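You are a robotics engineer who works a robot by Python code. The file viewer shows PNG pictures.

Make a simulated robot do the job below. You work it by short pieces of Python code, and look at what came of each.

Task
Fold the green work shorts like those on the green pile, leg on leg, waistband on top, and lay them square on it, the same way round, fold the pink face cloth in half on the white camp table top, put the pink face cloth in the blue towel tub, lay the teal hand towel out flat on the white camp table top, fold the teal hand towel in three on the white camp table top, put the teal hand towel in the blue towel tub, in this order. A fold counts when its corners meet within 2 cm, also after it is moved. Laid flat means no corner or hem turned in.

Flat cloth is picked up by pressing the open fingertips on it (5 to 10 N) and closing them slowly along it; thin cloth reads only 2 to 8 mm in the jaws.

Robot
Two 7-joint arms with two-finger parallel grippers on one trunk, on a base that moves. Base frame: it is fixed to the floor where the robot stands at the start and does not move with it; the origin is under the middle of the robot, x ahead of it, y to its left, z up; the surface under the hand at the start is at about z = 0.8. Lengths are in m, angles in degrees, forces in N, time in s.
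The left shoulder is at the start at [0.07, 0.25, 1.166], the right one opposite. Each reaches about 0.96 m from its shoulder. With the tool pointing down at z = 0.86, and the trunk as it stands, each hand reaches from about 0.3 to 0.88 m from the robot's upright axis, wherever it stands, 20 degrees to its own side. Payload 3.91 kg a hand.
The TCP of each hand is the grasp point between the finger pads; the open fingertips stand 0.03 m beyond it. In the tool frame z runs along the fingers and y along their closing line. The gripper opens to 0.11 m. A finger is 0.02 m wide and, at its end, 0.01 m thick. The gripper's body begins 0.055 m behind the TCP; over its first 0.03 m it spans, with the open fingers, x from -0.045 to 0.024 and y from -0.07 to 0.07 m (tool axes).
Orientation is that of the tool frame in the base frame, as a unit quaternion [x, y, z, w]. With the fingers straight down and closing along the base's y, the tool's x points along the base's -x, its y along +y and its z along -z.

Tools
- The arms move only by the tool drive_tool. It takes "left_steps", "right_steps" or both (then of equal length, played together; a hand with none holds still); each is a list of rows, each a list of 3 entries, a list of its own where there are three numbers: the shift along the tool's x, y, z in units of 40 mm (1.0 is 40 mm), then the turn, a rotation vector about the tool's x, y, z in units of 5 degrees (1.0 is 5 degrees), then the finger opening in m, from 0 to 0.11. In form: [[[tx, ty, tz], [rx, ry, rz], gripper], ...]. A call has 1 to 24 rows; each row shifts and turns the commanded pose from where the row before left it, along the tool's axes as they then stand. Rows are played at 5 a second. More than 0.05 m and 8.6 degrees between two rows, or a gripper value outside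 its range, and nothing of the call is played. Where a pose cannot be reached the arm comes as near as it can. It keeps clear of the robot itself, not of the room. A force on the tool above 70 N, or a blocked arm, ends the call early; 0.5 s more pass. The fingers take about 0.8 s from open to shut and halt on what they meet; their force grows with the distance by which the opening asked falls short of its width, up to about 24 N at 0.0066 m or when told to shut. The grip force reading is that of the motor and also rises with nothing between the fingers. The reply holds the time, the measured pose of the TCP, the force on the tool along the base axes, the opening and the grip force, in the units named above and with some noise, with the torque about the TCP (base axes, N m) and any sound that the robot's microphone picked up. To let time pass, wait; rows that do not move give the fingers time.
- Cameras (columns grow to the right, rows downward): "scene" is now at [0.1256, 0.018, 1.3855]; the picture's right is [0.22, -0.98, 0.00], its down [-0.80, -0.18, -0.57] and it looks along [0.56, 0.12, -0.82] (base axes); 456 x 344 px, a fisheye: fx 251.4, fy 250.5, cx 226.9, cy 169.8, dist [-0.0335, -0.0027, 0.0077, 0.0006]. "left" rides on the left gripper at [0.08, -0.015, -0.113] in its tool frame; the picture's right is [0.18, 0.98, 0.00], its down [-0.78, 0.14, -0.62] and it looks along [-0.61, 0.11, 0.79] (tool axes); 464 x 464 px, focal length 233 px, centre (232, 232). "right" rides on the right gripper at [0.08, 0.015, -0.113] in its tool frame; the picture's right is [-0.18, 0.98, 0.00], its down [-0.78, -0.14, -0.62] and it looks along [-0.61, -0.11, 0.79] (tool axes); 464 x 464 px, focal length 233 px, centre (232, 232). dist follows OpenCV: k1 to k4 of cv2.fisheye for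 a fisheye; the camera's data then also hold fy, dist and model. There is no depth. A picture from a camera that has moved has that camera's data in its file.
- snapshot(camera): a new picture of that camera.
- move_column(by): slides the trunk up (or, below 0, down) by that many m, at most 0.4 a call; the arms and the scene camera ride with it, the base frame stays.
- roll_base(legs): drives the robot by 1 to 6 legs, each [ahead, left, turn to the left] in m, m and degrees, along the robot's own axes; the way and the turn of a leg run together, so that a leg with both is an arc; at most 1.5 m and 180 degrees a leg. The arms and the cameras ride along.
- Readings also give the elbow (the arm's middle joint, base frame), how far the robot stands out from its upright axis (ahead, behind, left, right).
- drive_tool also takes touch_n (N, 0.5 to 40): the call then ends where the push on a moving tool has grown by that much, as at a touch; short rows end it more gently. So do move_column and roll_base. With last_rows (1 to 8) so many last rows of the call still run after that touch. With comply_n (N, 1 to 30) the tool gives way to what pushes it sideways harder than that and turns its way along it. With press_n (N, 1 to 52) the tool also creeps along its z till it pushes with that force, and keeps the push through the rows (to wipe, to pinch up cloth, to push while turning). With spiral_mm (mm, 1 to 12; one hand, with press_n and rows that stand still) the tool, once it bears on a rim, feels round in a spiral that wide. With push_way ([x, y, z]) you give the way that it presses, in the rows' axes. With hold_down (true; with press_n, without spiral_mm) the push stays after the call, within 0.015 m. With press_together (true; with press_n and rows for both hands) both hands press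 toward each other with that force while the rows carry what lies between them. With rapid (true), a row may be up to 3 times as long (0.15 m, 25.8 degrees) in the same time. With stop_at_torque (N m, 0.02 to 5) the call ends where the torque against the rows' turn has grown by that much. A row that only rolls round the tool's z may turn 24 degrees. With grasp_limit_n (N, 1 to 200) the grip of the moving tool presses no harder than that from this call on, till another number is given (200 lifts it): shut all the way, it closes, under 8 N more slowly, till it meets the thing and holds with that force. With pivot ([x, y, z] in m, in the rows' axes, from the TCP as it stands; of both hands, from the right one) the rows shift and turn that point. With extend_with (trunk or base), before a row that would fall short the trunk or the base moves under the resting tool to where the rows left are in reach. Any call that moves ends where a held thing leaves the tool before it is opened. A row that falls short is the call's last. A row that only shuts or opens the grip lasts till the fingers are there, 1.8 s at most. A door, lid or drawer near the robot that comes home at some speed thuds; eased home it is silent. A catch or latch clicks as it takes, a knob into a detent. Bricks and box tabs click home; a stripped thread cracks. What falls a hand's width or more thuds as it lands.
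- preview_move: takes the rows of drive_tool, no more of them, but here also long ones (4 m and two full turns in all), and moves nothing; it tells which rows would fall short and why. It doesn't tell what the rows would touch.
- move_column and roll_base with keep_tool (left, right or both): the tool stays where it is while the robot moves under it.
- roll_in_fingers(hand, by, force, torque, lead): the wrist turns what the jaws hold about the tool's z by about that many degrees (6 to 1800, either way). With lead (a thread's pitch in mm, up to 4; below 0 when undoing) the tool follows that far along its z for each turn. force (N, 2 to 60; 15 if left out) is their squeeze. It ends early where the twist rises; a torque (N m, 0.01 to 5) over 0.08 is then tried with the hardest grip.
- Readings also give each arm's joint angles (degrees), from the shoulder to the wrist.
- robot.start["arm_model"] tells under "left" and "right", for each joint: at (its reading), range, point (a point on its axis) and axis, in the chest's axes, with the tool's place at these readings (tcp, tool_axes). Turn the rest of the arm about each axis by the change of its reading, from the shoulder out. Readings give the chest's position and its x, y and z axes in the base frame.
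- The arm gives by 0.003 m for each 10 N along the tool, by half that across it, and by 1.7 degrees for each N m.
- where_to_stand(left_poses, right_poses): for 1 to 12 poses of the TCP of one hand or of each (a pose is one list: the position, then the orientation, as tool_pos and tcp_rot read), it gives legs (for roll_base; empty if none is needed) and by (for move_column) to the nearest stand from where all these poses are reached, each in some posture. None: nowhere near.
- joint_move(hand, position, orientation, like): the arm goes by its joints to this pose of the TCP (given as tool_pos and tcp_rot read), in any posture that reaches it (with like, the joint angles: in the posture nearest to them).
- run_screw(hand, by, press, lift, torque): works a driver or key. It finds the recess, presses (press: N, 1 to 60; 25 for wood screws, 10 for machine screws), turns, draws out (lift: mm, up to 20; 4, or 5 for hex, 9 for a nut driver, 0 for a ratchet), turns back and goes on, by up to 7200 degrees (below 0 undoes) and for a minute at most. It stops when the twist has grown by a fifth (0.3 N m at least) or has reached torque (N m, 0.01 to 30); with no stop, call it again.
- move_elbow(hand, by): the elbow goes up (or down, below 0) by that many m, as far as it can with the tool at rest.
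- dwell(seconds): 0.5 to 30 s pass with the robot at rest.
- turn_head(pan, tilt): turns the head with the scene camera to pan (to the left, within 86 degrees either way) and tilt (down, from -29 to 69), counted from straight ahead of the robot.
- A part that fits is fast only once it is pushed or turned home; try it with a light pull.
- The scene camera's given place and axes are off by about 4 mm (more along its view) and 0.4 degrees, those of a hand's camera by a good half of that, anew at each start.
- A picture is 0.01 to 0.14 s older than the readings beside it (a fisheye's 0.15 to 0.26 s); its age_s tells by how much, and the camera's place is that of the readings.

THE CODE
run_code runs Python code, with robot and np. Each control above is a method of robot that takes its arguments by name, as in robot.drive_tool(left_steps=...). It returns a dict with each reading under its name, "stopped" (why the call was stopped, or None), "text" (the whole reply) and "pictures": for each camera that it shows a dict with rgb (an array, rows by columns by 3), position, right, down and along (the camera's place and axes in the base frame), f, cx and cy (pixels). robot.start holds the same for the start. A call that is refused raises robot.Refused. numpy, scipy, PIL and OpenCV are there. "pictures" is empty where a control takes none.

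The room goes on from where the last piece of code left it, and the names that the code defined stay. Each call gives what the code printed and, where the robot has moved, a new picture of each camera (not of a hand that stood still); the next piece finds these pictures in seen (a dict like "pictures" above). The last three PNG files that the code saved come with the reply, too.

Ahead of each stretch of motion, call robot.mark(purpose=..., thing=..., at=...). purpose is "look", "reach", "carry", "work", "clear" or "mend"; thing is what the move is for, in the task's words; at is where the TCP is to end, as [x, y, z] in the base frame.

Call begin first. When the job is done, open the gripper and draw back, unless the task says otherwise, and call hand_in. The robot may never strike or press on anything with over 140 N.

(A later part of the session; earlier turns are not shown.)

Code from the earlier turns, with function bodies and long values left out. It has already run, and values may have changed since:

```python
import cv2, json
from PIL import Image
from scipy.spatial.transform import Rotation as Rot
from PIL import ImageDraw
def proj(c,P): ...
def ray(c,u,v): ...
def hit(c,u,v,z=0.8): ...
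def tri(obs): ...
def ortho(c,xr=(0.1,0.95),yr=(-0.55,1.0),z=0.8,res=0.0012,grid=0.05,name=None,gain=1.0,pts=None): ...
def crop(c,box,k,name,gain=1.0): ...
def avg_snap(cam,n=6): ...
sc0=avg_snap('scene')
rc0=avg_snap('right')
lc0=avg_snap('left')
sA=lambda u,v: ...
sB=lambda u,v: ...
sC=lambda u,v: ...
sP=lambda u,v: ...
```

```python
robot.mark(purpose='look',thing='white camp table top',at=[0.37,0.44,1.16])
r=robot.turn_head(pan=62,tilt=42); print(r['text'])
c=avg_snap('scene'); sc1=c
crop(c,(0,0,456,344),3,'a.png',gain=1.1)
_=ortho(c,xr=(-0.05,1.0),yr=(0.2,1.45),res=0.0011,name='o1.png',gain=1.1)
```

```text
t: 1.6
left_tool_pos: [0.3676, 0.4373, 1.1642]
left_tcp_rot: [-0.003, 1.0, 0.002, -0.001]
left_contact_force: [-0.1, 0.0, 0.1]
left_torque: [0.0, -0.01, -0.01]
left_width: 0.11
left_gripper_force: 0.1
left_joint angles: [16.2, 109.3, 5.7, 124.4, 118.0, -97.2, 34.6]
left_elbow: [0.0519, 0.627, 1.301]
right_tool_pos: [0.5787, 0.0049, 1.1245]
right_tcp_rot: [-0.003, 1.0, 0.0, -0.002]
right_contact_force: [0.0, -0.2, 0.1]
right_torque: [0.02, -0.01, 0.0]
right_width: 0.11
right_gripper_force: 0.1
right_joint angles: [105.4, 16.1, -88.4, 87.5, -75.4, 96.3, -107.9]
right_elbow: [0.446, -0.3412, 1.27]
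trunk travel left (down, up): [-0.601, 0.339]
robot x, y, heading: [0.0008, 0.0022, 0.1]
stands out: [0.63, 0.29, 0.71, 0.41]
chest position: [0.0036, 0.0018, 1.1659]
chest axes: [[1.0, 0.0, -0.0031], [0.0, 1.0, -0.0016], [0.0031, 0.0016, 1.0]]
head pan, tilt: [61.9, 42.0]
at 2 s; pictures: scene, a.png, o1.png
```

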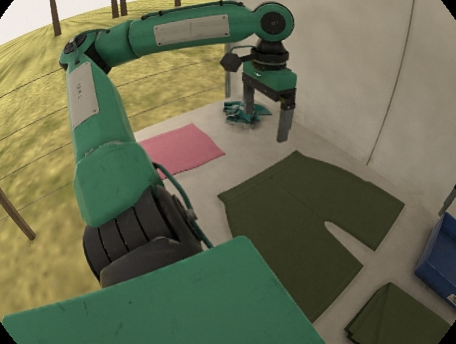

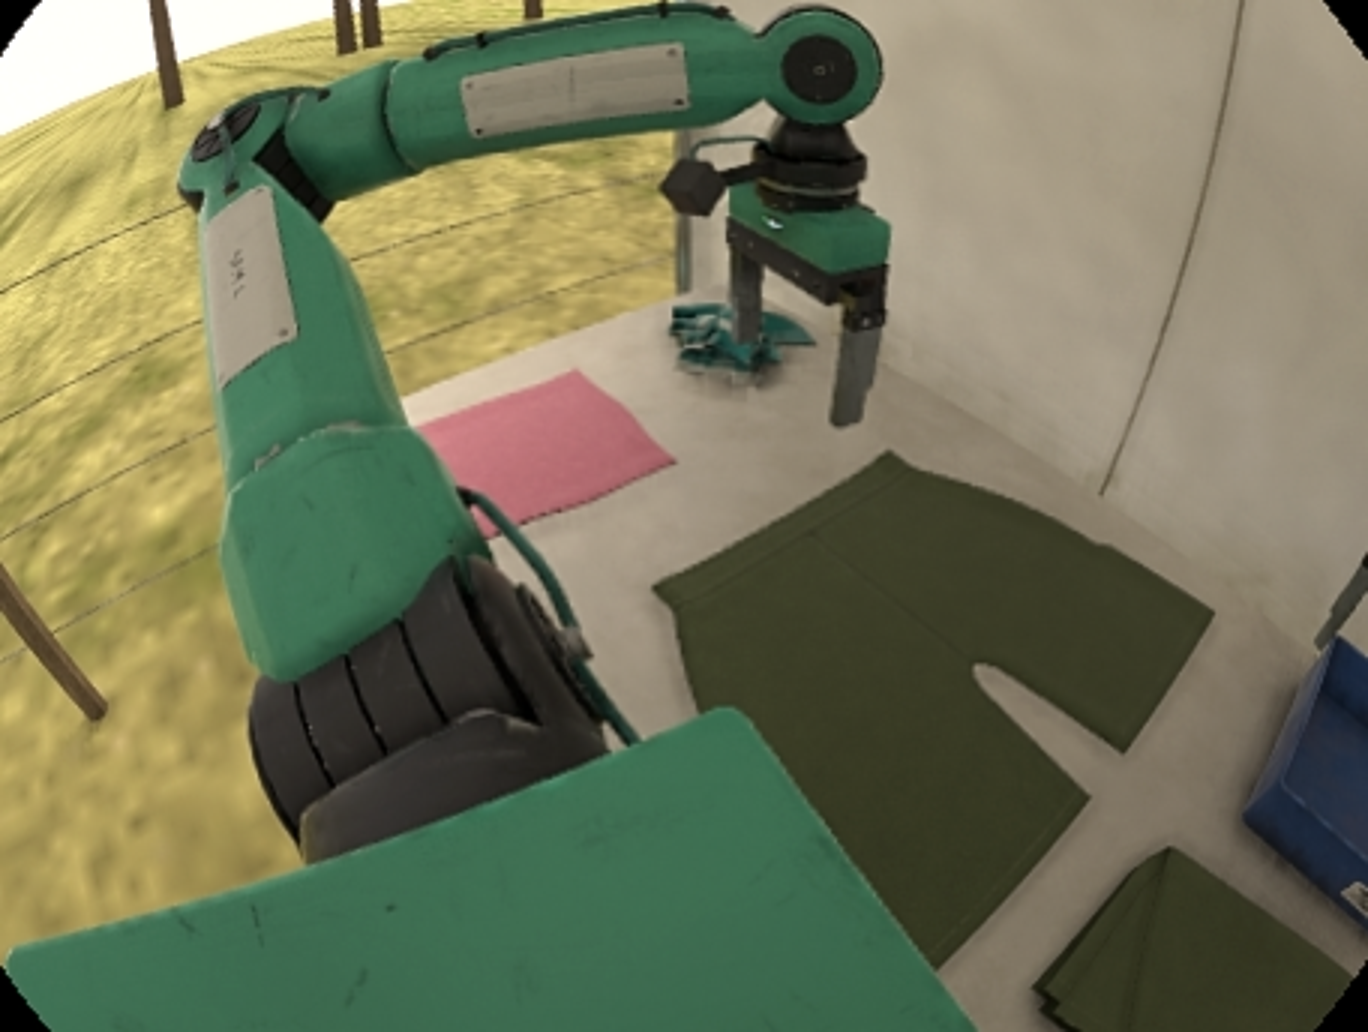

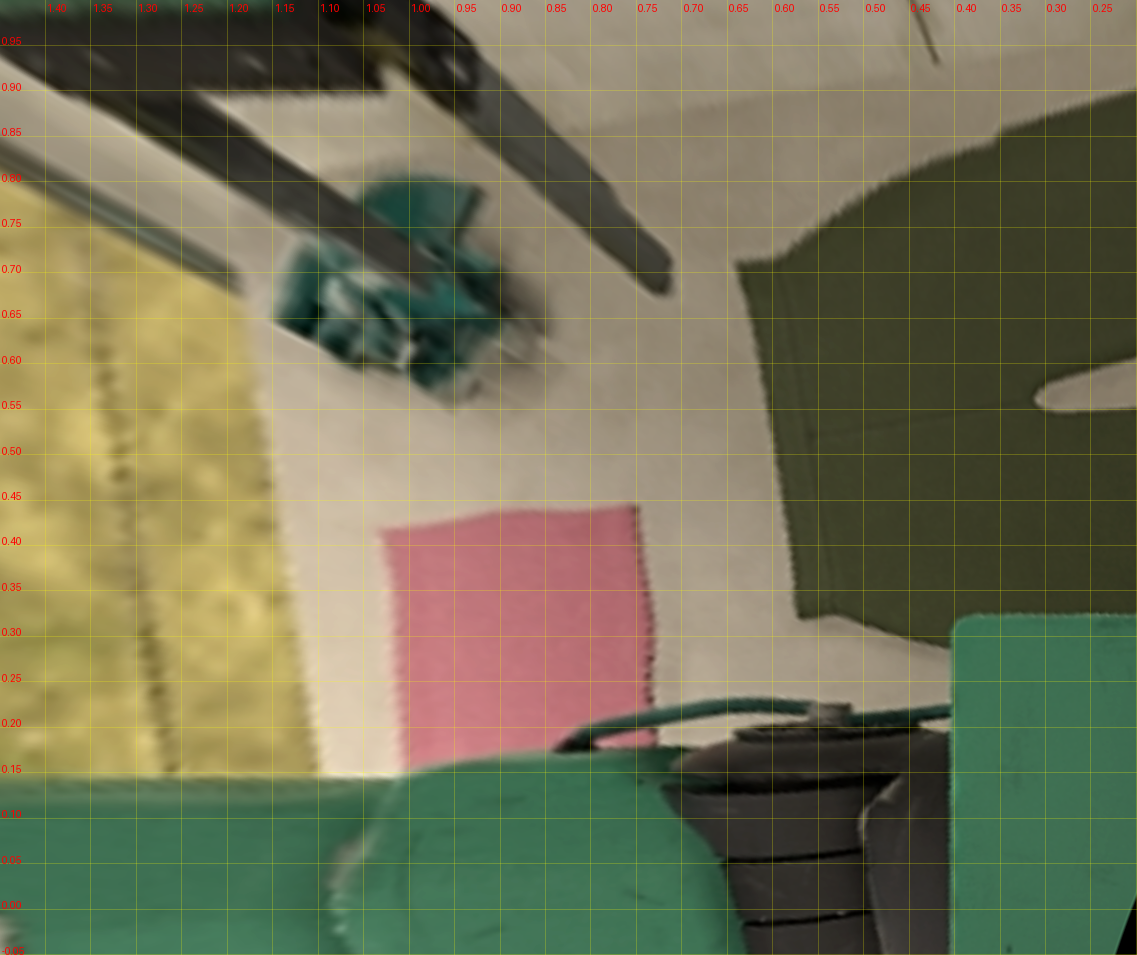

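```python
from scipy.spatial.transform import Slerp
from scipy.optimize import least_squares
TH=np.radians(9.5); EA=np.array([np.cos(TH),np.sin(TH),0]); EB=np.array([-np.sin(TH),np.cos(TH),0]); EZ=np.array([0,0,1.])
def T(a,b,z=0.): return a*EA+b*EB+z*EZ          # table axes -> base
def Ti(p): p=np.asarray(p,float); return np.array([p[:2]@EA[:2],p[:2]@EB[:2],p[2] if len(p)>2 else 0])
R0=Rot.from_quat([0,1,0,0])
def RT(yaw,lean=0,ldir=0):
    # yaw in table axes; fingers point 'lean' deg from straight down toward table direction ldir
    R=Rot.from_rotvec(EZ*(TH+np.radians(yaw)))*R0
    if lean:
        d=T(np.cos(np.radians(ldir)),np.sin(np.radians(ldir))); R=Rot.from_rotvec(np.cross(-EZ,d)*np.radians(lean))*R
    return R
ST=dict(r); LOG=[]
def upd(r,show=True):
    global ST; ST=dict(r)
    if show: brief()
    return r
def brief():
    print('t',ST['t'],'stopped',ST['stopped'],'base',ST['robot x, y, heading'],'T',Ti(ST['robot x, y, heading'][:2])[:2],'chest z',ST['chest position'][2])
    for h in('left','right'):
        R=Rot.from_quat(ST[h+'_tcp_rot']).as_matrix()
        print(' ',h,'T',Ti(ST[h+'_tool_pos']),'z-ax',np.round(Ti(R[:,2]),2),'x-ax',np.round(Ti(R[:,0]),2),'F',ST[h+'_contact_force'],'w',ST[h+'_width'],'gf',ST[h+'_gripper_force'],'q',np.round(ST[h+'_joint angles']))
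    ex=[l for l in ST['text'].split('\n') if not any(l.startswith(k) for k in ('t:','left_','right_','trunk','robot x','stands','chest','head'))]
    if ex: print('  >>',' | '.join(ex))
AM=robot.start['arm_model']
def fk(h,q):
    m=AM[h]; R=np.eye(3); p=np.zeros(3); pts=[]
    for i in range(7):
        ax=np.array(m['axis'][i]); ax=ax/np.linalg.norm(ax); pt=np.array(m['point'][i]); pts.append(R@pt+p)
        Ri=Rot.from_rotvec(ax*np.radians(q[i]-m['at'][i])).as_matrix()
        p=R@(pt-Ri@pt)+p; R=R@Ri
    return R@np.array(m['tcp'])+p, R@np.array(m['tool_axes']).T, np.array(pts)
def chest(base=None,cz=None):
    b=ST['robot x, y, heading'] if base is None else base
    Rc=Rot.from_euler('z',b[2],degrees=True).as_matrix()
    return np.array([b[0],b[1],ST['chest position'][2] if cz is None else cz])+Rc@[0.003,0,0],Rc
def ik(h,P,R,q0,base=None,cz=None):
    pc,Rc=chest(base,cz); Pl=Rc.T@(P-pc); Rl=Rc.T@R.as_matrix(); rg=np.array(AM[h]['range']); q0=np.clip(np.array(q0,float),rg[:,0]+2.1,rg[:,1]-2.1)
    def f(q):
        p,Rm,_=fk(h,q); return np.r_[(p-Pl)*1000,Rot.from_matrix(Rm@Rl.T).as_rotvec()*300,(q-q0)*0.01]
    s=least_squares(f,q0,bounds=(rg[:,0]+2,rg[:,1]-2),max_nfev=60); e=f(s.x)
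    return s.x,np.linalg.norm(e[:3]),np.linalg.norm(e[3:6])/300*57.3
def track(h,poses,q0=None,base=None,cz=None,n=5):
    q=ST[h+'_joint angles'] if q0 is None else q0
    p,Rm,_=fk(h,q); pc,Rc=chest(base,cz); P0=Rc@p+pc; Ra=Rot.from_matrix(Rc@Rm)
    for P,R in poses:
        sl=Slerp([0,1],Rot.concatenate([Ra,R])); worst=0
        for t in np.linspace(0,1,n+1)[1:]:
            q,e,er=ik(h,P0+(P-P0)*t,sl(t),q,base,cz); worst=max(worst,e)
        print(h,Ti(P),'q',np.round(q),'err mm %.1f deg %.1f worst %.1f'%(e,er,worst),'elbow',np.round(Ti(Rc@fk(h,q)[2][3]+pc),2)); P0,Ra=P,R
    return q
for n,o in dict(crotch=sA(653,428),nih=sA(1014,492),fih=sA(1021,384),nw=sA(66,705),fw=sA(299,177),noh=sA(971,1057),foh=sA(1046,57)).items(): print(n,Ti(hit(*o,0.799)))
for n,o in dict(crotch=sC(582,670),nih=sC(266,613),nw=sC(1098,322),fw=sC(986,898),seamw=sC(965,678)).items(): print('L',n,Ti(hit(*o,0.799)))
for n,o in dict(crotch=sB(708,262),nih=sB(120,372),fih=sB(146,570)).items(): print('R',n,Ti(hit(*o,0.799)))
print('table edge',Ti([0.22,0.17]),Ti([0.335,-0.5]))
```

```text
crotch [0.5987 0.2181 0.799 ]
nih [0.5665 0.0295 0.799 ]
fih [0.6364 0.0302 0.799 ]
nw [0.4071 0.5147 0.799 ]
fw [0.8068 0.519  0.799 ]
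noh [0.2857 0.0301 0.799 ]
foh [0.9209 0.0307 0.799 ]
L crotch [0.6101 0.2231 0.799 ]
L nih [0.5732 0.0331 0.799 ]
L nw [0.4093 0.5153 0.799 ]
L fw [0.8122 0.5175 0.799 ]
L seamw [0.6125 0.4743 0.799 ]
R crotch [0.6063 0.2255 0.799 ]
R nih [0.5715 0.0349 0.799 ]
R fih [0.641  0.0346 0.799 ]
table edge [0.245  0.1314 0.    ] [ 0.2479 -0.5484  0.    ]
at 2 s; pictures: none, as the robot has not moved
```

```python
def B(a,b,hd=9.5): p=T(a,b); return [p[0],p[1],hd]
for a0 in (0.05,):
  base=B(a0,0.275)
  for yaw in (90,-90):
    print('--- right',a0,yaw)
    track('right',[(T(0.315,0.057,0.90),RT(yaw)),(T(0.315,0.057,0.83),RT(yaw)),(T(0.606,0.057,1.08),RT(yaw)),(T(0.867,0.057,0.84),RT(yaw)),(T(0.64,0.235,0.9),RT(0)),(T(0.64,0.235,0.83),RT(0))],base=base)
    print('--- left',a0,yaw)
    track('left',[(T(0.435,0.495,0.90),RT(yaw)),(T(0.435,0.495,0.83),RT(yaw)),(T(0.606,0.495,1.0),RT(yaw)),(T(0.75,0.495,0.84),RT(yaw)),(T(0.85,0.235,0.9),RT(0)),(T(0.85,0.235,0.83),RT(0))],base=base)
print(robot.where_to_stand(left_poses=[list(T(0.435,0.495,0.83))+list(RT(-90).as_quat()),list(T(0.75,0.495,0.83))+list(RT(-90).as_quat())],right_poses=[list(T(0.315,0.057,0.83))+list(RT(90).as_quat()),list(T(0.867,0.057,0.83))+list(RT(90).as_quat())]))
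```

```text
--- right 0.05 90
right [0.315 0.057 0.9  ] q [ 118.   33. -145.  142.  -99.   50. -170.] err mm 60.4 deg 6.0 worst 60.4 elbow [ 0.43 -0.18  1.31]
right [0.315 0.057 0.83 ] q [  95.   47. -135.  142. -119.   63. -170.] err mm 33.8 deg 3.5 worst 55.0 elbow [ 0.4  -0.26  1.18]
right [0.606 0.057 1.08 ] q [  85.   39.  -67.  119.  -86.  113. -170.] err mm 100.7 deg 20.6 worst 100.7 elbow [ 0.44 -0.21  1.15]
right [0.867 0.057 0.84 ] q [ 103.   19. -145.   84. -113.   31. -170.] err mm 93.3 deg 33.4 worst 93.3 elbow [ 0.49 -0.1   1.24]
right [0.64  0.235 0.9  ] q [  97.   19. -112.   91.  -83.   71. -110.] err mm 0.0 deg 0.0 worst 70.7 elbow [ 0.5  -0.09  1.21]
right [0.64  0.235 0.83 ] q [  92.   17. -115.   88.  -87.   66. -110.] err mm 0.0 deg 0.0 worst 0.0 elbow [ 0.51 -0.08  1.17]
--- left 0.05 90
left [0.435 0.495 0.9  ] q [-51. 145.  27. 135.  92. -42. 170.] err mm 5.4 deg 1.4 worst 5.4 elbow [0.39 0.74 1.36]
left [0.435 0.495 0.83 ] q [-64. 142.  30. 130.  83. -44. 170.] err mm 15.3 deg 3.8 worst 15.3 elbow [0.41 0.76 1.29]
left [0.606 0.495 1.   ] q [-57. 141.  49. 108. 111. -66. 145.] err mm 0.0 deg 0.0 worst 1.8 elbow [0.39 0.76 1.33]
left [0.75  0.495 0.84 ] q [-64. 145.  36.  94. 113. -45. 131.] err mm 96.7 deg 8.4 worst 96.7 elbow [0.43 0.74 1.3 ]
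left [0.85  0.235 0.9  ] q [-64. 145.  54.  99. 108. -45.  54.] err mm 258.4 deg 22.5 worst 258.4 elbow [0.43 0.74 1.31]
left [0.85  0.235 0.83 ] q [-64. 145.  48. 101. 106. -40.  55.] err mm 287.0 deg 22.6 worst 287.0 elbow [0.43 0.74 1.3 ]
--- right 0.05 -90
right [0.315 0.057 0.9  ] q [  36.   49.  -52.  142. -110.  113.  -11.] err mm 56.2 deg 6.6 worst 56.2 elbow [ 0.29 -0.27  0.95]
right [0.315 0.057 0.83 ] q [  11.   45.  -42.  142. -133.  113.  -24.] err mm 33.8 deg 3.5 worst 52.8 elbow [ 0.19 -0.25  0.88]
right [0.606 0.057 1.08 ] q [ 81.  42. -62. 105. -91. 113. -29.] err mm 0.0 deg 0.0 worst 12.1 elbow [ 0.43 -0.23  1.13]
right [0.867 0.057 0.84 ] q [  76.    9.  -73.   25. -109.   84.  -75.] err mm 0.0 deg 0.0 worst 0.0 elbow [ 0.51 -0.02  1.08]
right [0.64  0.235 0.9  ] q [  74.   21.  -80.   91. -104.   94. -111.] err mm 0.0 deg 0.0 worst 0.0 elbow [ 0.49 -0.1   1.07]
right [0.64  0.235 0.83 ] q [  70.   20.  -84.   88. -109.   89. -113.] err mm 0.0 deg 0.0 worst 0.0 elbow [ 0.48 -0.1   1.04]
--- left 0.05 -90
left [0.435 0.495 0.9  ] q [-55. 141.  32. 136.  87. -48.  -6.] err mm 0.0 deg 0.0 worst 0.0 elbow [0.39 0.77 1.34]
left [0.435 0.495 0.83 ] q [-64. 145.  29. 132.  74. -42.   2.] err mm 2.9 deg 0.2 worst 2.9 elbow [0.43 0.74 1.3 ]
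left [0.606 0.495 1.   ] q [-53. 143.  44. 108. 114. -63. -37.] err mm 0.0 deg 0.0 worst 0.0 elbow [0.39 0.75 1.35]
left [0.75  0.495 0.84 ] q [-64. 145.  36.  94. 113. -45. -49.] err mm 96.6 deg 8.4 worst 96.6 elbow [0.43 0.74 1.3 ]
left [0.85  0.235 0.9  ] q [-64. 145.  54.  99. 108. -45.  54.] err mm 258.4 deg 22.5 worst 258.4 elbow [0.43 0.74 1.31]
left [0.85  0.235 0.83 ] q [-64. 145.  48. 101. 106. -40.  55.] err mm 287.0 deg 22.6 worst 287.0 elbow [0.43 0.74 1.3 ]
{'stopped': None, 'text': 'legs: [[0.225, 0.15, 0.0], [0.0, 0.0, 15.0]]\nby: 0.1', 'legs': [[0.225, 0.15, 0.0], [0.0, 0.0, 15.0]], 'by': 0.1, 'pictures': {}}
at 2 s; pictures: scene
```

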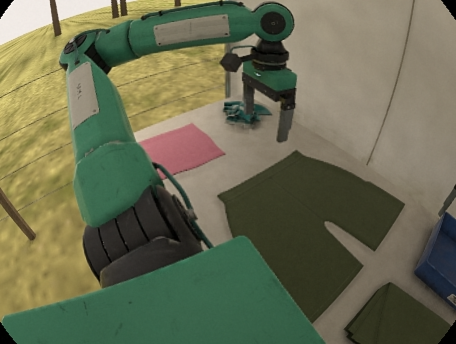

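```python
print('foot1',Ti(hit(sc0,330,292,0)),'foot2',Ti(hit(sc0,405.5,277,0)))
print('leg1 at edge', [Ti(hit(sc0,390,267,z)) for z in (0.5,0.6,0.7,0.75)])
def orthoT(c,ar=(0.2,1.05),br=(-0.65,1.15),z=0.799,res=0.0014,grid=0.05,name='o1.png',gain=1.0,pts=None,polys=None):
    As=np.arange(ar[1],ar[0],-res); Bs=np.arange(br[1],br[0],-res); A,Bb=np.meshgrid(As,Bs,indexing='ij')
    P=A[...,None]*EA+Bb[...,None]*EB+z*EZ
    uv=proj(c,P).astype(np.float32)
    im=cv2.remap(np.ascontiguousarray(c['rgb']),uv[...,0],uv[...,1],cv2.INTER_CUBIC)
    im=np.clip(im.astype(float)*gain,0,255).astype(np.uint8)
    if name:
        I=Image.fromarray(im); D=ImageDraw.Draw(I,'RGBA')
        if grid:
            for x in np.arange(np.ceil(ar[0]/grid)*grid,ar[1],grid):
                q=(ar[1]-x)/res; D.line([(0,q),(I.width,q)],fill=(255,255,0,50)); D.text((2,q-10),'%.2f'%x,fill=(255,0,0,255))
            for y in np.arange(np.ceil(br[0]/grid)*grid,br[1],grid):
                q=(br[1]-y)/res; D.line([(q,0),(q,I.height)],fill=(255,255,0,50)); D.text((q+2,2),'%.2f'%y,fill=(255,0,0,255))
        for p in (pts or []):
            a=(br[1]-p[1])/res; b=(ar[1]-p[0])/res; D.ellipse([a-3,b-3,a+3,b+3],outline=(255,0,0,255))
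        for pl in (polys or []):
            D.line([((br[1]-p[1])/res,(ar[1]-p[0])/res) for p in list(pl)+[pl[0]]],fill=(255,0,255,200))
        I.save(name)
    return im,As,Bs
_=orthoT(sc0,gain=1.2)
crop(sc0,(255,60,415,160),7,'a.png',gain=1.5)
crop(rc0,(20,160,290,300),4.5,'b.png',gain=1.2)
```

```text
foot1 [ 0.2792 -0.5819 -0.    ] foot2 [ 0.3013 -1.1635  0.    ]
leg1 at edge [array([ 0.2946, -0.6641,  0.5   ]), array([ 0.2757, -0.5895,  0.6   ]), array([ 0.2567, -0.5148,  0.7   ]), array([ 0.2473, -0.4775,  0.75  ])]
at 2 s; pictures: o1.png, a.png, b.png
```

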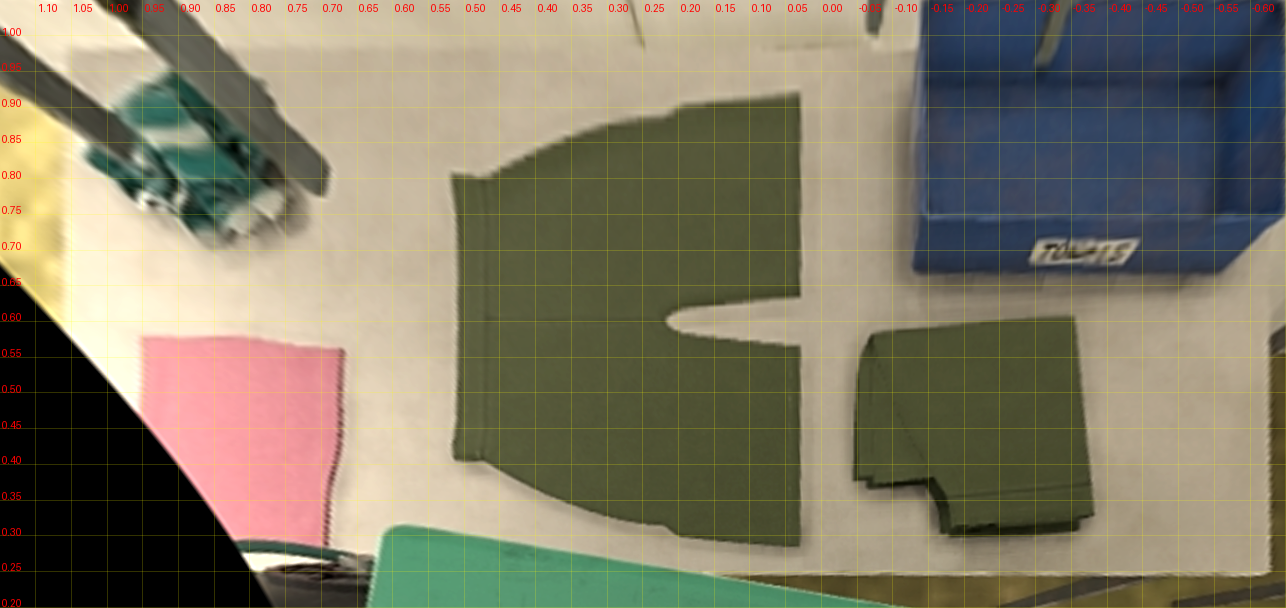

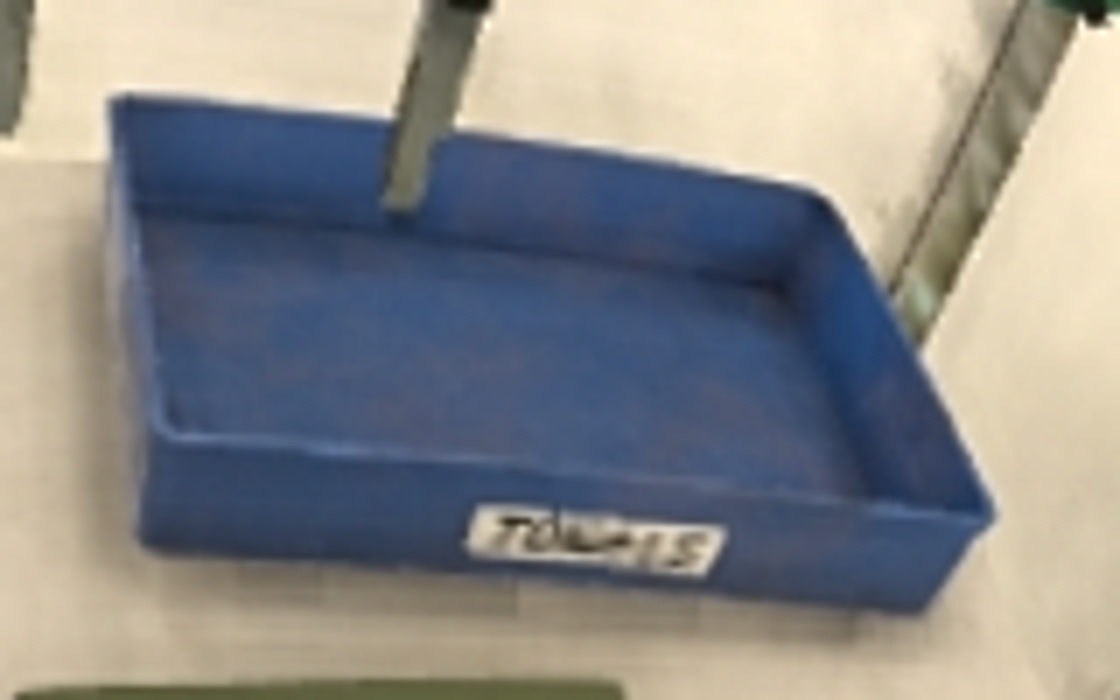

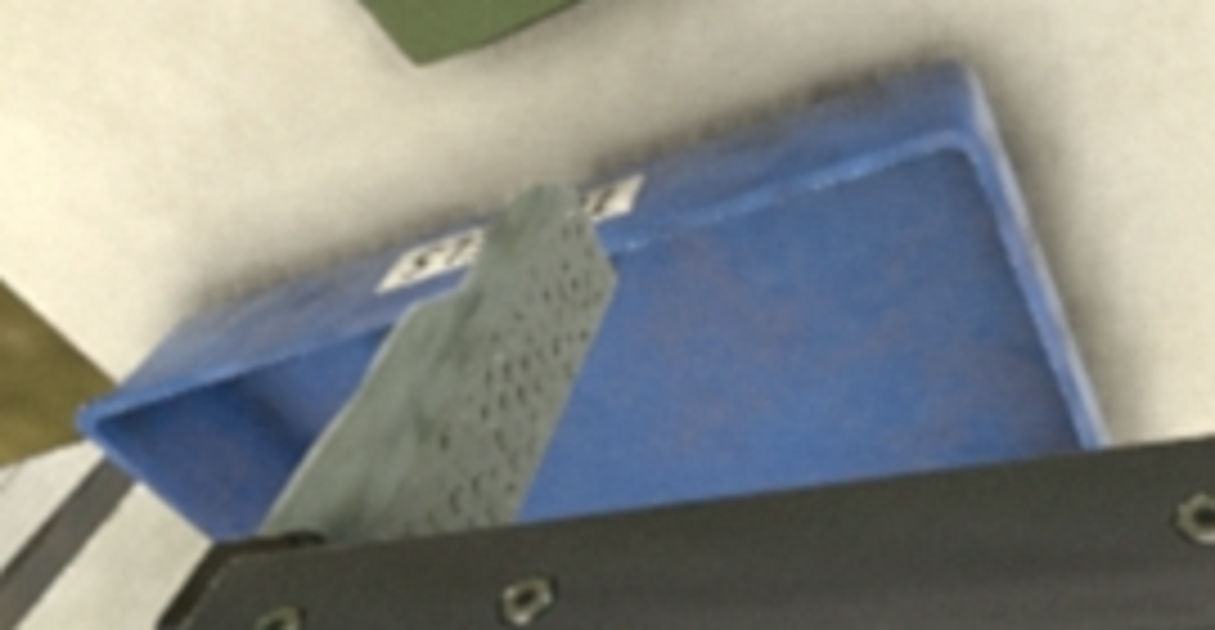

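```python
from scipy.interpolate import PchipInterpolator
def pose(h): return np.array(ST[h+'_tool_pos'],float),Rot.from_quat(ST[h+'_tcp_rot'])
GRIP={'left':0.11,'right':0.11}
def rows_from(h,seq):
    P,R=pose(h); out=[]
    for P2,R2,g in seq:
        out.append([list(map(float,R.inv().apply(P2-P)/0.04)),list(map(float,np.degrees((R.inv()*R2).as_rotvec())/5)),float(np.clip(g,0,0.11))]); P,R=P2,R2
    return out
def plan(ways,v=0.04,w=7.5,smooth=True,ease=True,nmin=1):
    # ways: {hand:[(P,R,g),...]} equal lengths; returns {hand:[(P,R,g) per row]}
    W={h:[pose(h)+(GRIP[h],)]+[(np.asarray(p,float),R,g) for p,R,g in ws] for h,ws in ways.items()}
    for h in W:
        for i in range(1,len(W[h])):
            p,R,g=W[h][i]; W[h][i]=(p,W[h][i-1][1] if R is None else R,W[h][i-1][2] if g is None else g)
    m=len(next(iter(W.values())))
    d=[max(max(np.linalg.norm(W[h][i+1][0]-W[h][i][0])/v,np.degrees((W[h][i][1].inv()*W[h][i+1][1]).magnitude())/w,0.05) for h in W) for i in range(m-1)]
    s=np.r_[0,np.cumsum(d)]; n=max(nmin,int(np.ceil(s[-1]))+(1 if ease and s[-1]>2 else 0))
    while True:
        wt=np.ones(n)
        if ease and n>3: wt[0]=wt[-1]=0.5
        ts=np.minimum(np.cumsum(wt)/wt.sum()*s[-1],s[-1]); out={}; ok=True
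        for h in W:
            Ps=np.array([x[0] for x in W[h]]); Pt=np.array([Ti(p) for p in Ps])
            Q=PchipInterpolator(s,Pt)(ts) if smooth and m>2 else np.stack([np.interp(ts,s,Pt[:,k]) for k in range(3)],1)
            Rs=Slerp(s,Rot.concatenate([x[1] for x in W[h]]))(ts); G=np.interp(ts,s,[x[2] for x in W[h]])
            out[h]=[(T(*Q[i]),Rs[i],G[i]) for i in range(n)]
            for rw in rows_from(h,out[h]):
                if np.linalg.norm(rw[0])*0.04>0.0485 or np.linalg.norm(rw[1])*5>8.4: ok=False
        if ok: return out
        n+=1
def preview(pl):
    n=len(next(iter(pl.values()))); k=int(np.ceil(n/24)); idx=list(range(n-1,-1,-k))[::-1]
    r=robot.preview_move(**{h+'_steps':rows_from(h,[pl[h][i] for i in idx]) for h in pl}); print('rows',n,r['text']); return r
def play(pl,show=True,**kw):
    n=len(next(iter(pl.values()))); k=int(np.ceil(n/24)); cuts=np.linspace(0,n,k+1).round().astype(int)
    for i in range(k):
        r=robot.drive_tool(**{h+'_steps':rows_from(h,pl[h][cuts[i]:cuts[i+1]]) for h in pl},**kw); upd(r,False)
        for h in pl: GRIP[h]=float(pl[h][cuts[i+1]-1][2])
        if r['stopped']: break
    if show: brief()
    return r
def go(left=None,right=None,v=0.04,w=7.5,smooth=True,ease=True,nmin=1,dry=False,show=True,**kw):
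    ways={h:x for h,x in (('left',left),('right',right)) if x is not None}
    pl=plan(ways,v,w,smooth,ease,nmin)
    return preview(pl) if dry else play(pl,show,**kw)
def roll_to(a,b,hd=9.5,**kw):
    x,y,h=ST['robot x, y, heading']; d=Rot.from_euler('z',-h,degrees=True).apply(T(a,b)-[x,y,0])[:2]; om=np.radians(hd-h)
    if abs(om)>1e-3:
        M=np.array([[np.sin(om),-(1-np.cos(om))],[1-np.cos(om),np.sin(om)]])/om; d=np.linalg.solve(M,d)
    return upd(robot.roll_base(legs=[[float(d[0]),float(d[1]),float(hd-h)]],**kw))
def mark(p,t,at): robot.mark(purpose=p,thing=t,at=[float(x) for x in at])
print('tub NL',Ti(tri([(sc0,255+163/7-.5,60+437/7-.5),(rc0,20+962/4.5-.5,160+138/4.5-.5)])[0]),'NR',Ti(tri([(sc0,255+993/7-.5,60+517/7-.5),(rc0,20+80/4.5-.5,160+418/4.5-.5)])[0]))
mark('reach','green work shorts',T(0.315,0.057,0.83))
roll_to(-0.02,0.275)
upd(robot.turn_head(pan=0,tilt=55),False)
c=avg_snap('scene'); sc2=c
_=orthoT(c,gain=1.2)
```

```text
tub NL [ 0.6829 -0.1287  0.8587] NR [ 0.6765 -0.5704  0.8692]
t 4.2 stopped None base [-0.0669, 0.2636, 9.4] T [-0.0225  0.271 ] chest z 1.1661
  left T [0.3452 0.7084 1.1646] z-ax [-0.  0. -1.] x-ax [-1. -0.  0.] F [0.4, -0.2, 0.2] w 0.11 gf 0.0 q [ 16. 109.   6. 124. 118. -97.  35.]
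  right T [0.5565 0.2759 1.1243] z-ax [-0.  0. -1.] x-ax [-1.   -0.01  0.  ] F [-0.1, -0.2, 0.1] w 0.11 gf 0.1 q [ 105.   16.  -88.   88.  -75.   96. -108.]
at 6 s; pictures: scene, right, left, o1.png
```

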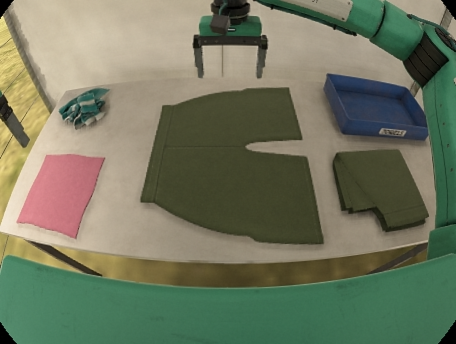

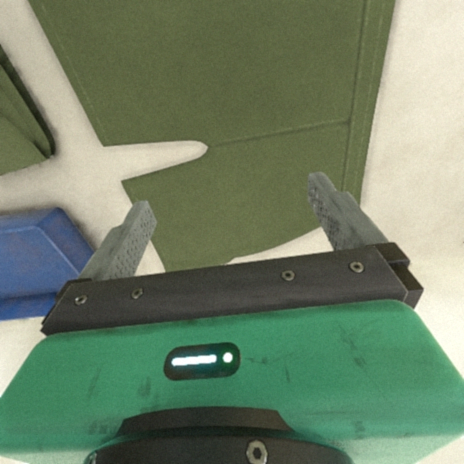

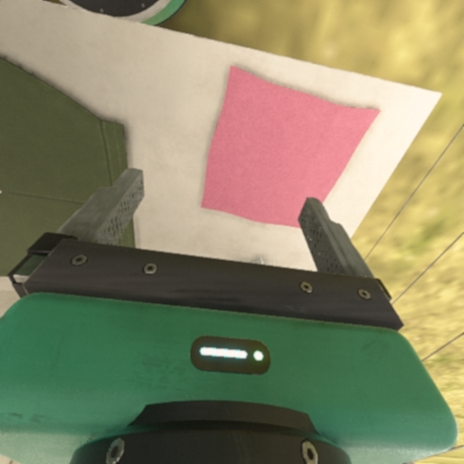

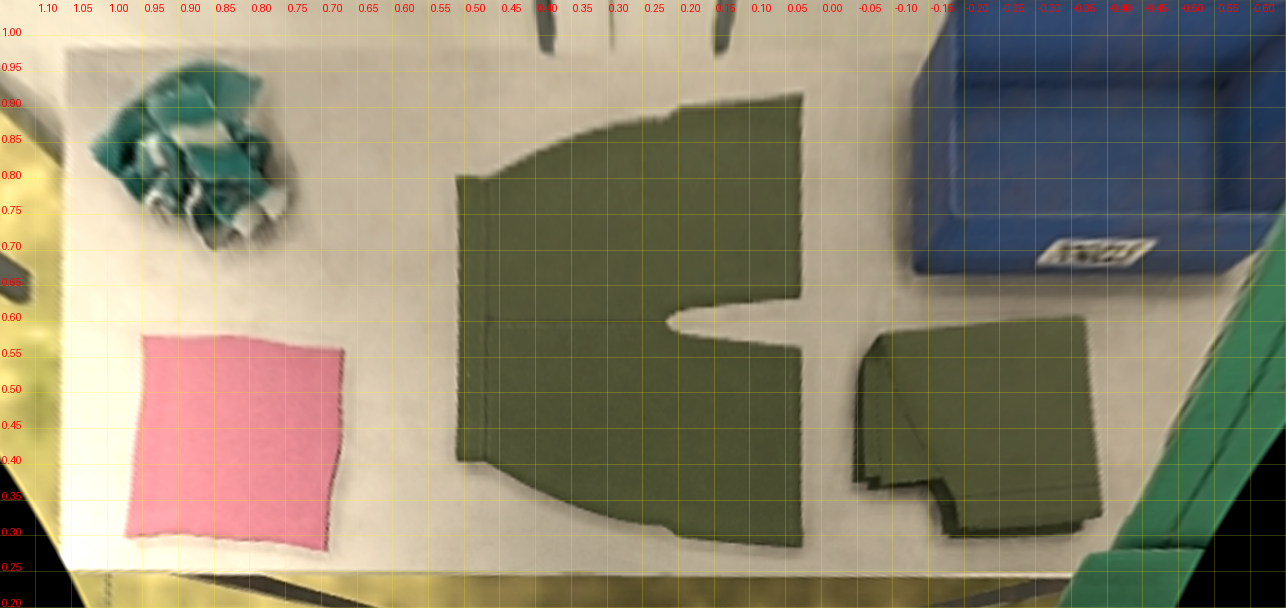

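```python
L=[(T(0.4415,0.495,0.875),RT(-90),0.045)]; Rr=[(T(0.3225,0.052,0.875),RT(-90),0.045)]
_=go(L,Rr,dry=True)
_=go(L+[(T(0.4415,0.495,0.83),None,None)],Rr+[(T(0.3225,0.052,0.83),None,None)],dry=True)
L=[(T(0.44,0.53,0.94),RT(-80),0.05),(T(0.4415,0.495,0.86),RT(-90),0.045)]; Rr=[(T(0.37,0.07,0.92),RT(-80),0.05),(T(0.3225,0.052,0.86),RT(-90),0.045)]
_=go(L,Rr,dry=True)
```

```text
rows 14 every row is in reach
rows 15 every row is in reach
rows 14 every row is in reach
at 6 s; pictures: scene
```

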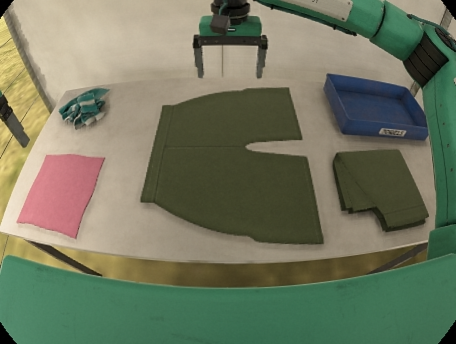

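```python
mark('reach','green work shorts',T(0.3225,0.052,0.83))
L=[(T(0.4415,0.495,0.865),RT(-90),0.045)]; Rr=[(T(0.3225,0.052,0.865),RT(-90),0.045)]
r=go(L,Rr)
lc=avg_snap('left',3); rc=avg_snap('right',3)
_=orthoT(lc,ar=(0.33,0.58),br=(0.35,0.60),res=0.0004,grid=0.01,name='o1.png',gain=1.2)
_=orthoT(rc,ar=(0.22,0.47),br=(-0.08,0.17),res=0.0004,grid=0.01,name='o2.png',gain=1.2)
```

```text
t 9.8 stopped None base [-0.0668, 0.2635, 9.4] T [-0.0224  0.2709] chest z 1.167
  left T [0.4404 0.4941 0.866 ] z-ax [ 0.  0. -1.] x-ax [-0.01  1.    0.  ] F [-0.1, -0.3, -0.2] w 0.0449 gf 0.0 q [-61. 144.  34. 123.  91. -46. -15.]
  right T [0.3228 0.0506 0.8648] z-ax [ 0.  0. -1.] x-ax [-0.01  1.    0.  ] F [0.0, 0.0, 0.4] w 0.0449 gf 0.1 q [  86.   58. -110.  141. -110.   77.   -4.]
  >> left joints allow a turn about the tool's z of: [150.0, -190.0] | right joints allow a turn about the tool's z of: [180.0, -170.0]
at 10 s; pictures: scene, right, left, o1.png, o2.png
```

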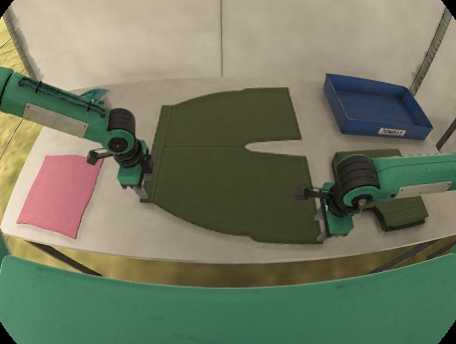

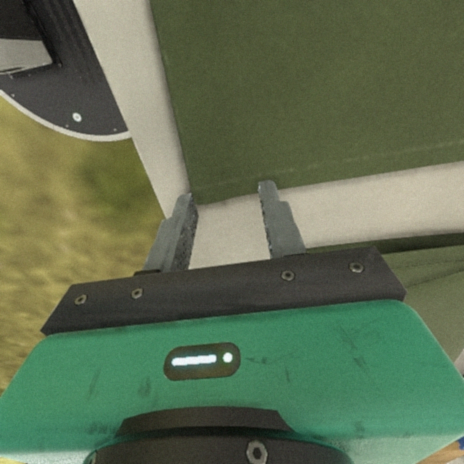

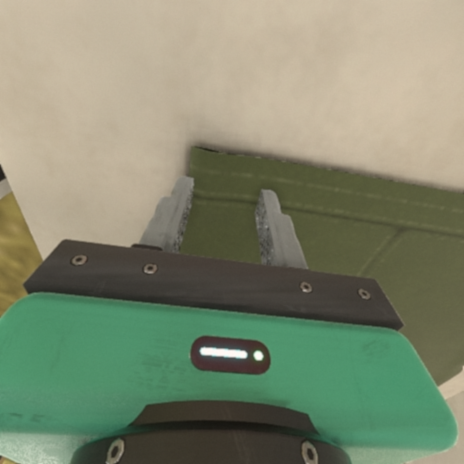

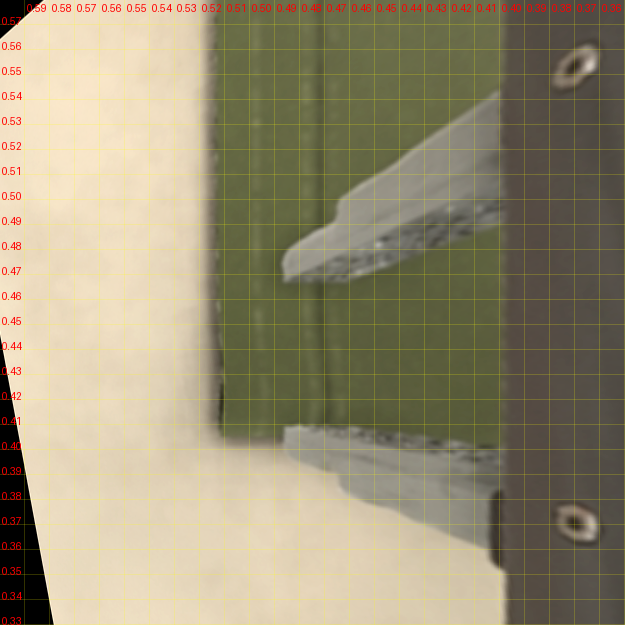

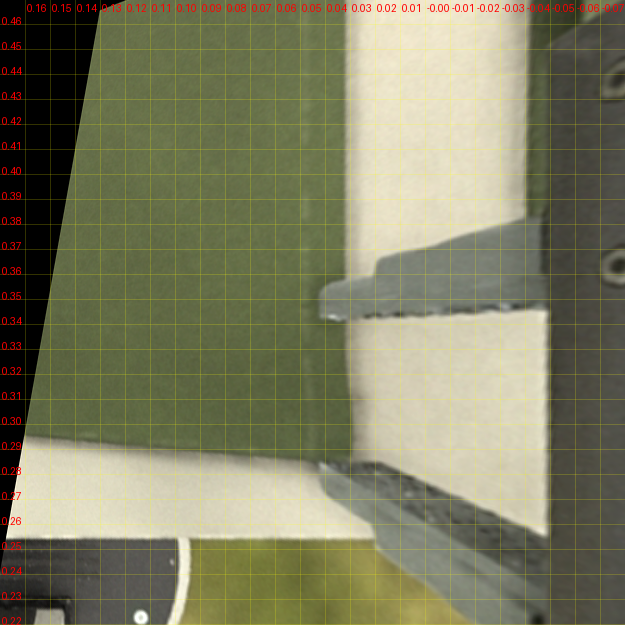

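```python
crop(rc,(0,0,180,180),5,'a.png',gain=1.8)
print(rc['position'],Ti(rc['position']))
for uv in [(75,0),(100,65),(130,132),(40,5),(62,62),(110,140),(60,133)]:
    print(uv,[np.round(Ti(hit(rc,*uv,z))-[-0.0224,0.271,0],3) for z in (0.8,0.6,0.3,0.2)])
```

```text
[0.3103 0.1843 0.9782] [0.3365 0.1306 0.9782]
(75, 0) [array([ 0.279, -0.104,  0.8  ]), array([ 0.189, -0.063,  0.6  ]), array([ 0.055, -0.001,  0.3  ]), array([0.01, 0.02, 0.2 ])]
(100, 65) [array([ 0.277, -0.133,  0.8  ]), array([ 0.186, -0.124,  0.6  ]), array([ 0.049, -0.111,  0.3  ]), array([ 0.003, -0.107,  0.2  ])]
(130, 132) [array([ 0.278, -0.173,  0.8  ]), array([ 0.188, -0.21 ,  0.6  ]), array([ 0.053, -0.265,  0.3  ]), array([ 0.008, -0.283,  0.2  ])]
(40, 5) [array([ 0.259, -0.102,  0.8  ]), array([ 0.147, -0.059,  0.6  ]), array([-0.022,  0.005,  0.3  ]), array([-0.078,  0.027,  0.2  ])]
(62, 62) [array([ 0.255, -0.127,  0.8  ]), array([ 0.139, -0.113,  0.6  ]), array([-0.036, -0.09 ,  0.3  ]), array([-0.094, -0.083,  0.2  ])]
(110, 140) [array([ 0.261, -0.176,  0.8  ]), array([ 0.152, -0.215,  0.6  ]), array([-0.012, -0.275,  0.3  ]), array([-0.067, -0.295,  0.2  ])]
(60, 133) [array([ 0.228, -0.165,  0.8  ]), array([ 0.081, -0.192,  0.6  ]), array([-0.139, -0.233,  0.3  ]), array([-0.212, -0.247,  0.2  ])]
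at 10 s; pictures: a.png
```

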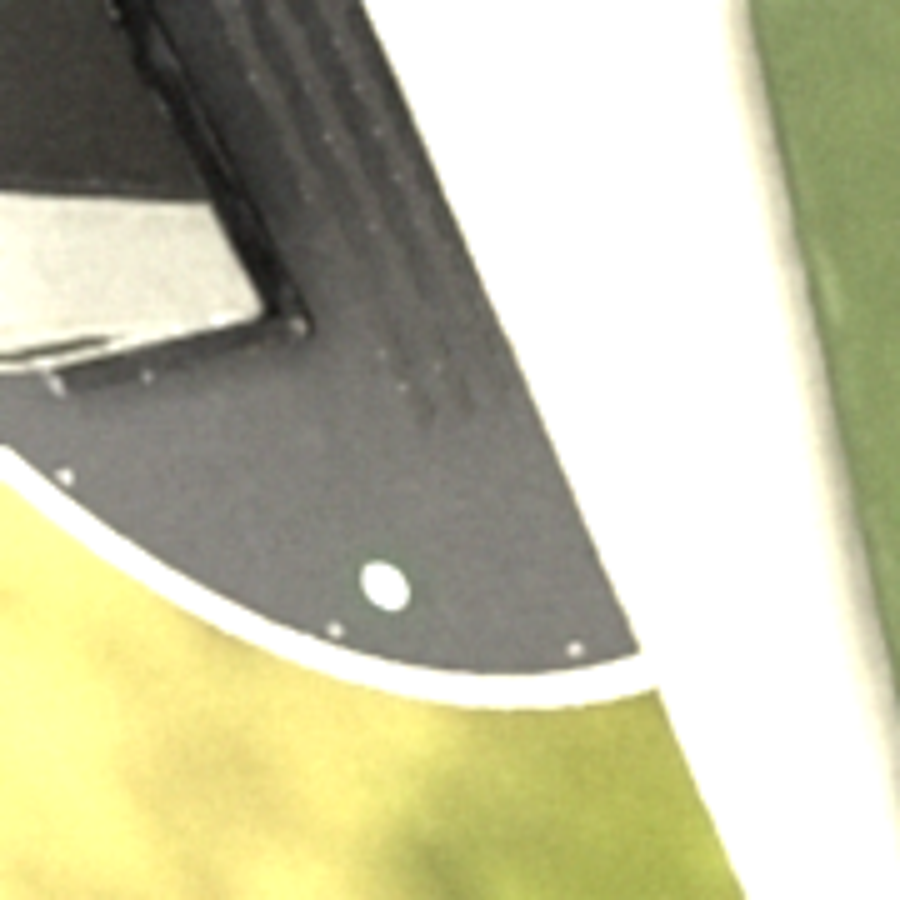

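```python
go([(T(0.4385,0.495,0.838),RT(-90),0.045)],[(T(0.3185,0.048,0.838),RT(-90),0.045)],v=0.015)
def still(hs,n): return {h+'_steps':[[[0,0,0],[0,0,0],GRIP[h]]]*n for h in hs}
r=upd(robot.drive_tool(**still(('left','right'),5),press_n=7))
```

```text
t 10.7 stopped None base [-0.0668, 0.2635, 9.4] T [-0.0224  0.2709] chest z 1.1657
  left T [0.4382 0.4959 0.8389] z-ax [ 0. -0. -1.] x-ax [ 0.  1. -0.] F [0.7, -0.5, -0.1] w 0.0449 gf 0.0 q [-64. 145.  33. 122.  88. -44. -14.]
  right T [0.3181 0.0483 0.8382] z-ax [ 0.  0. -1.] x-ax [0. 1. 0.] F [0.0, -0.1, 0.0] w 0.0449 gf 0.1 q [  84.   58. -113.  140. -115.   75.   -3.]
  >> left joints allow a turn about the tool's z of: [150.0, -180.0] | right joints allow a turn about the tool's z of: [180.0, -180.0]
t 11.9 stopped None base [-0.0668, 0.2635, 9.4] T [-0.0224  0.2709] chest z 1.166
  left T [0.4387 0.4955 0.8336] z-ax [ 0.01 -0.01 -1.  ] x-ax [ 0.    1.   -0.01] F [-0.4, 0.9, 7.9] w 0.0449 gf 0.1 q [-65. 145.  33. 121.  87. -44. -13.]
  right T [0.3178 0.0486 0.8328] z-ax [ 0.  0. -1.] x-ax [0. 1. 0.] F [-1.0, -1.1, 7.8] w 0.0445 gf 0.1 q [  83.   57. -113.  140. -116.   75.   -3.]
  >> left joints allow a turn about the tool's z of: [150.0, -180.0] | right joints allow a turn about the tool's z of: [180.0, -180.0]
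at 12 s; pictures: scene, right, left
```

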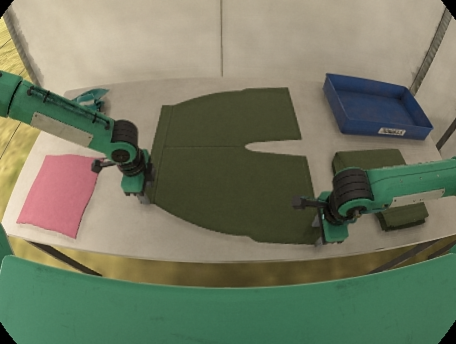

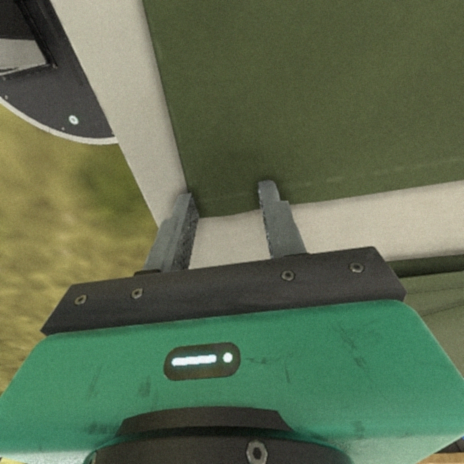

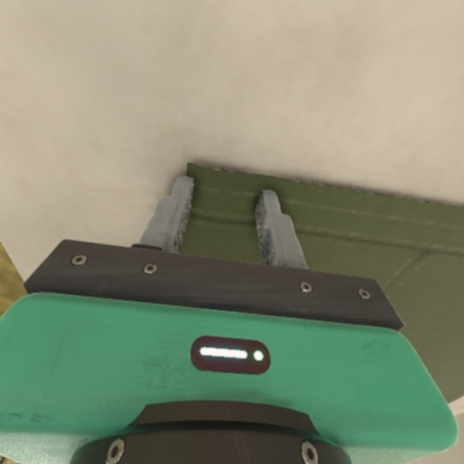

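```python
def pinch(hs,shift=None,n=8,press=7,extra=2):
    # shift: {hand: base vector} travelled while closing
    kw={}
    for h in hs:
        P,R=pose(h); s=np.zeros(3) if not shift or h not in shift else R.inv().apply(shift[h]); s[2]=0; g0=GRIP[h]
        gs=list(np.linspace(g0,0.012,n)[1:])+[0.0]; prev=g0; rows=[]
        for g in gs:
            rows.append([list(map(float,s*(prev-g)/g0/0.04)),[0,0,0],float(g)]); prev=g
        kw[h+'_steps']=rows+[[[0,0,0],[0,0,0],0.0]]*extra; GRIP[h]=0.0
    return upd(robot.drive_tool(**kw,press_n=press))
mark('work','green work shorts',T(0.34,0.048,0.833))
r=pinch(('left','right'),{'left':EA*0.02,'right':EA*0.02})
crop(r['pictures']['left'],(130,110,330,270),4,'a.png',gain=1.4) if 'left' in r['pictures'] else None
crop(r['pictures']['right'],(130,110,330,270),4,'b.png',gain=1.4) if 'right' in r['pictures'] else None
```

```text
t 14.2 stopped None base [-0.0669, 0.2635, 9.4] T [-0.0225  0.2709] chest z 1.1658
  left T [0.4577 0.4947 0.8342] z-ax [-0. -0. -1.] x-ax [ 0.01  1.   -0.  ] F [-1.9, -1.6, 7.7] w 0.009 gf 21.1 q [-66. 146.  34. 118.  90. -44. -17.]
  right T [0.3377 0.0482 0.8333] z-ax [-0.  0. -1.] x-ax [0. 1. 0.] F [-1.3, 1.6, 5.8] w 0.0062 gf 12.5 q [  84.   57. -112.  137. -113.   74.   -6.]
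  >> left joints allow a turn about the tool's z of: [150.0, -190.0] | right joints allow a turn about the tool's z of: [180.0, -170.0]
at 14 s; pictures: scene, right, left
```

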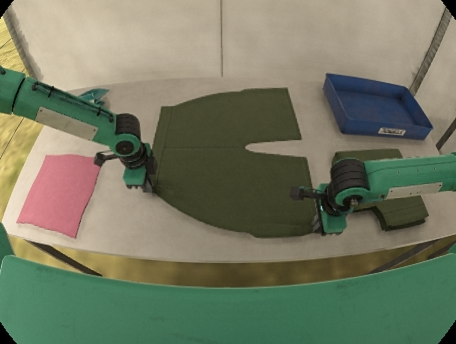

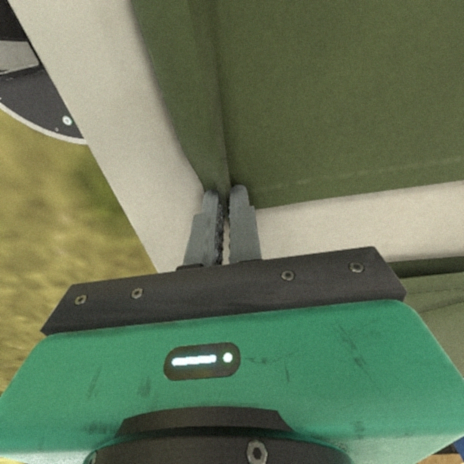

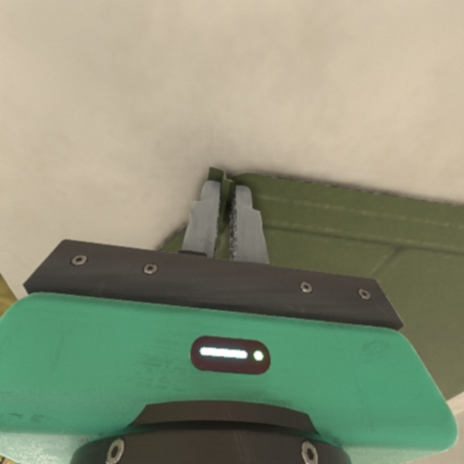

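```python
lc=avg_snap('left',4); rc=avg_snap('right',4); upd(robot.snapshot(camera='scene'))
crop(lc,(140,130,320,270),5,'a.png',gain=1.7); crop(rc,(120,60,320,270),4.5,'b.png',gain=1.7)
```

```text
Traceback (most recent call last):
  File "code16", line 2, in <module>
    lc=avg_snap('left',4); rc=avg_snap('right',4); upd(robot.snapshot(camera='scene'))
                                                   ~~~^^^^^^^^^^^^^^^^^^^^^^^^^^^^^^^^
  File "code7", line 18, in upd
    if show: brief()
             ~~~~~^^
  File "code7", line 21, in brief
    print('t',ST['t'],'stopped',ST['stopped'],'base',ST['robot x, y, heading'],'T',Ti(ST['robot x, y, heading'][:2])[:2],'chest z',ST['chest position'][2])
              ~~^^^^^
KeyError: 't'
at 14 s; pictures: none, as the robot has not moved
```

```python
upd(r,False)
crop(lc,(140,130,320,270),5,'a.png',gain=1.7); crop(rc,(120,60,320,270),4.5,'b.png',gain=1.7)
```

```text
at 14 s; pictures: a.png, b.png
```

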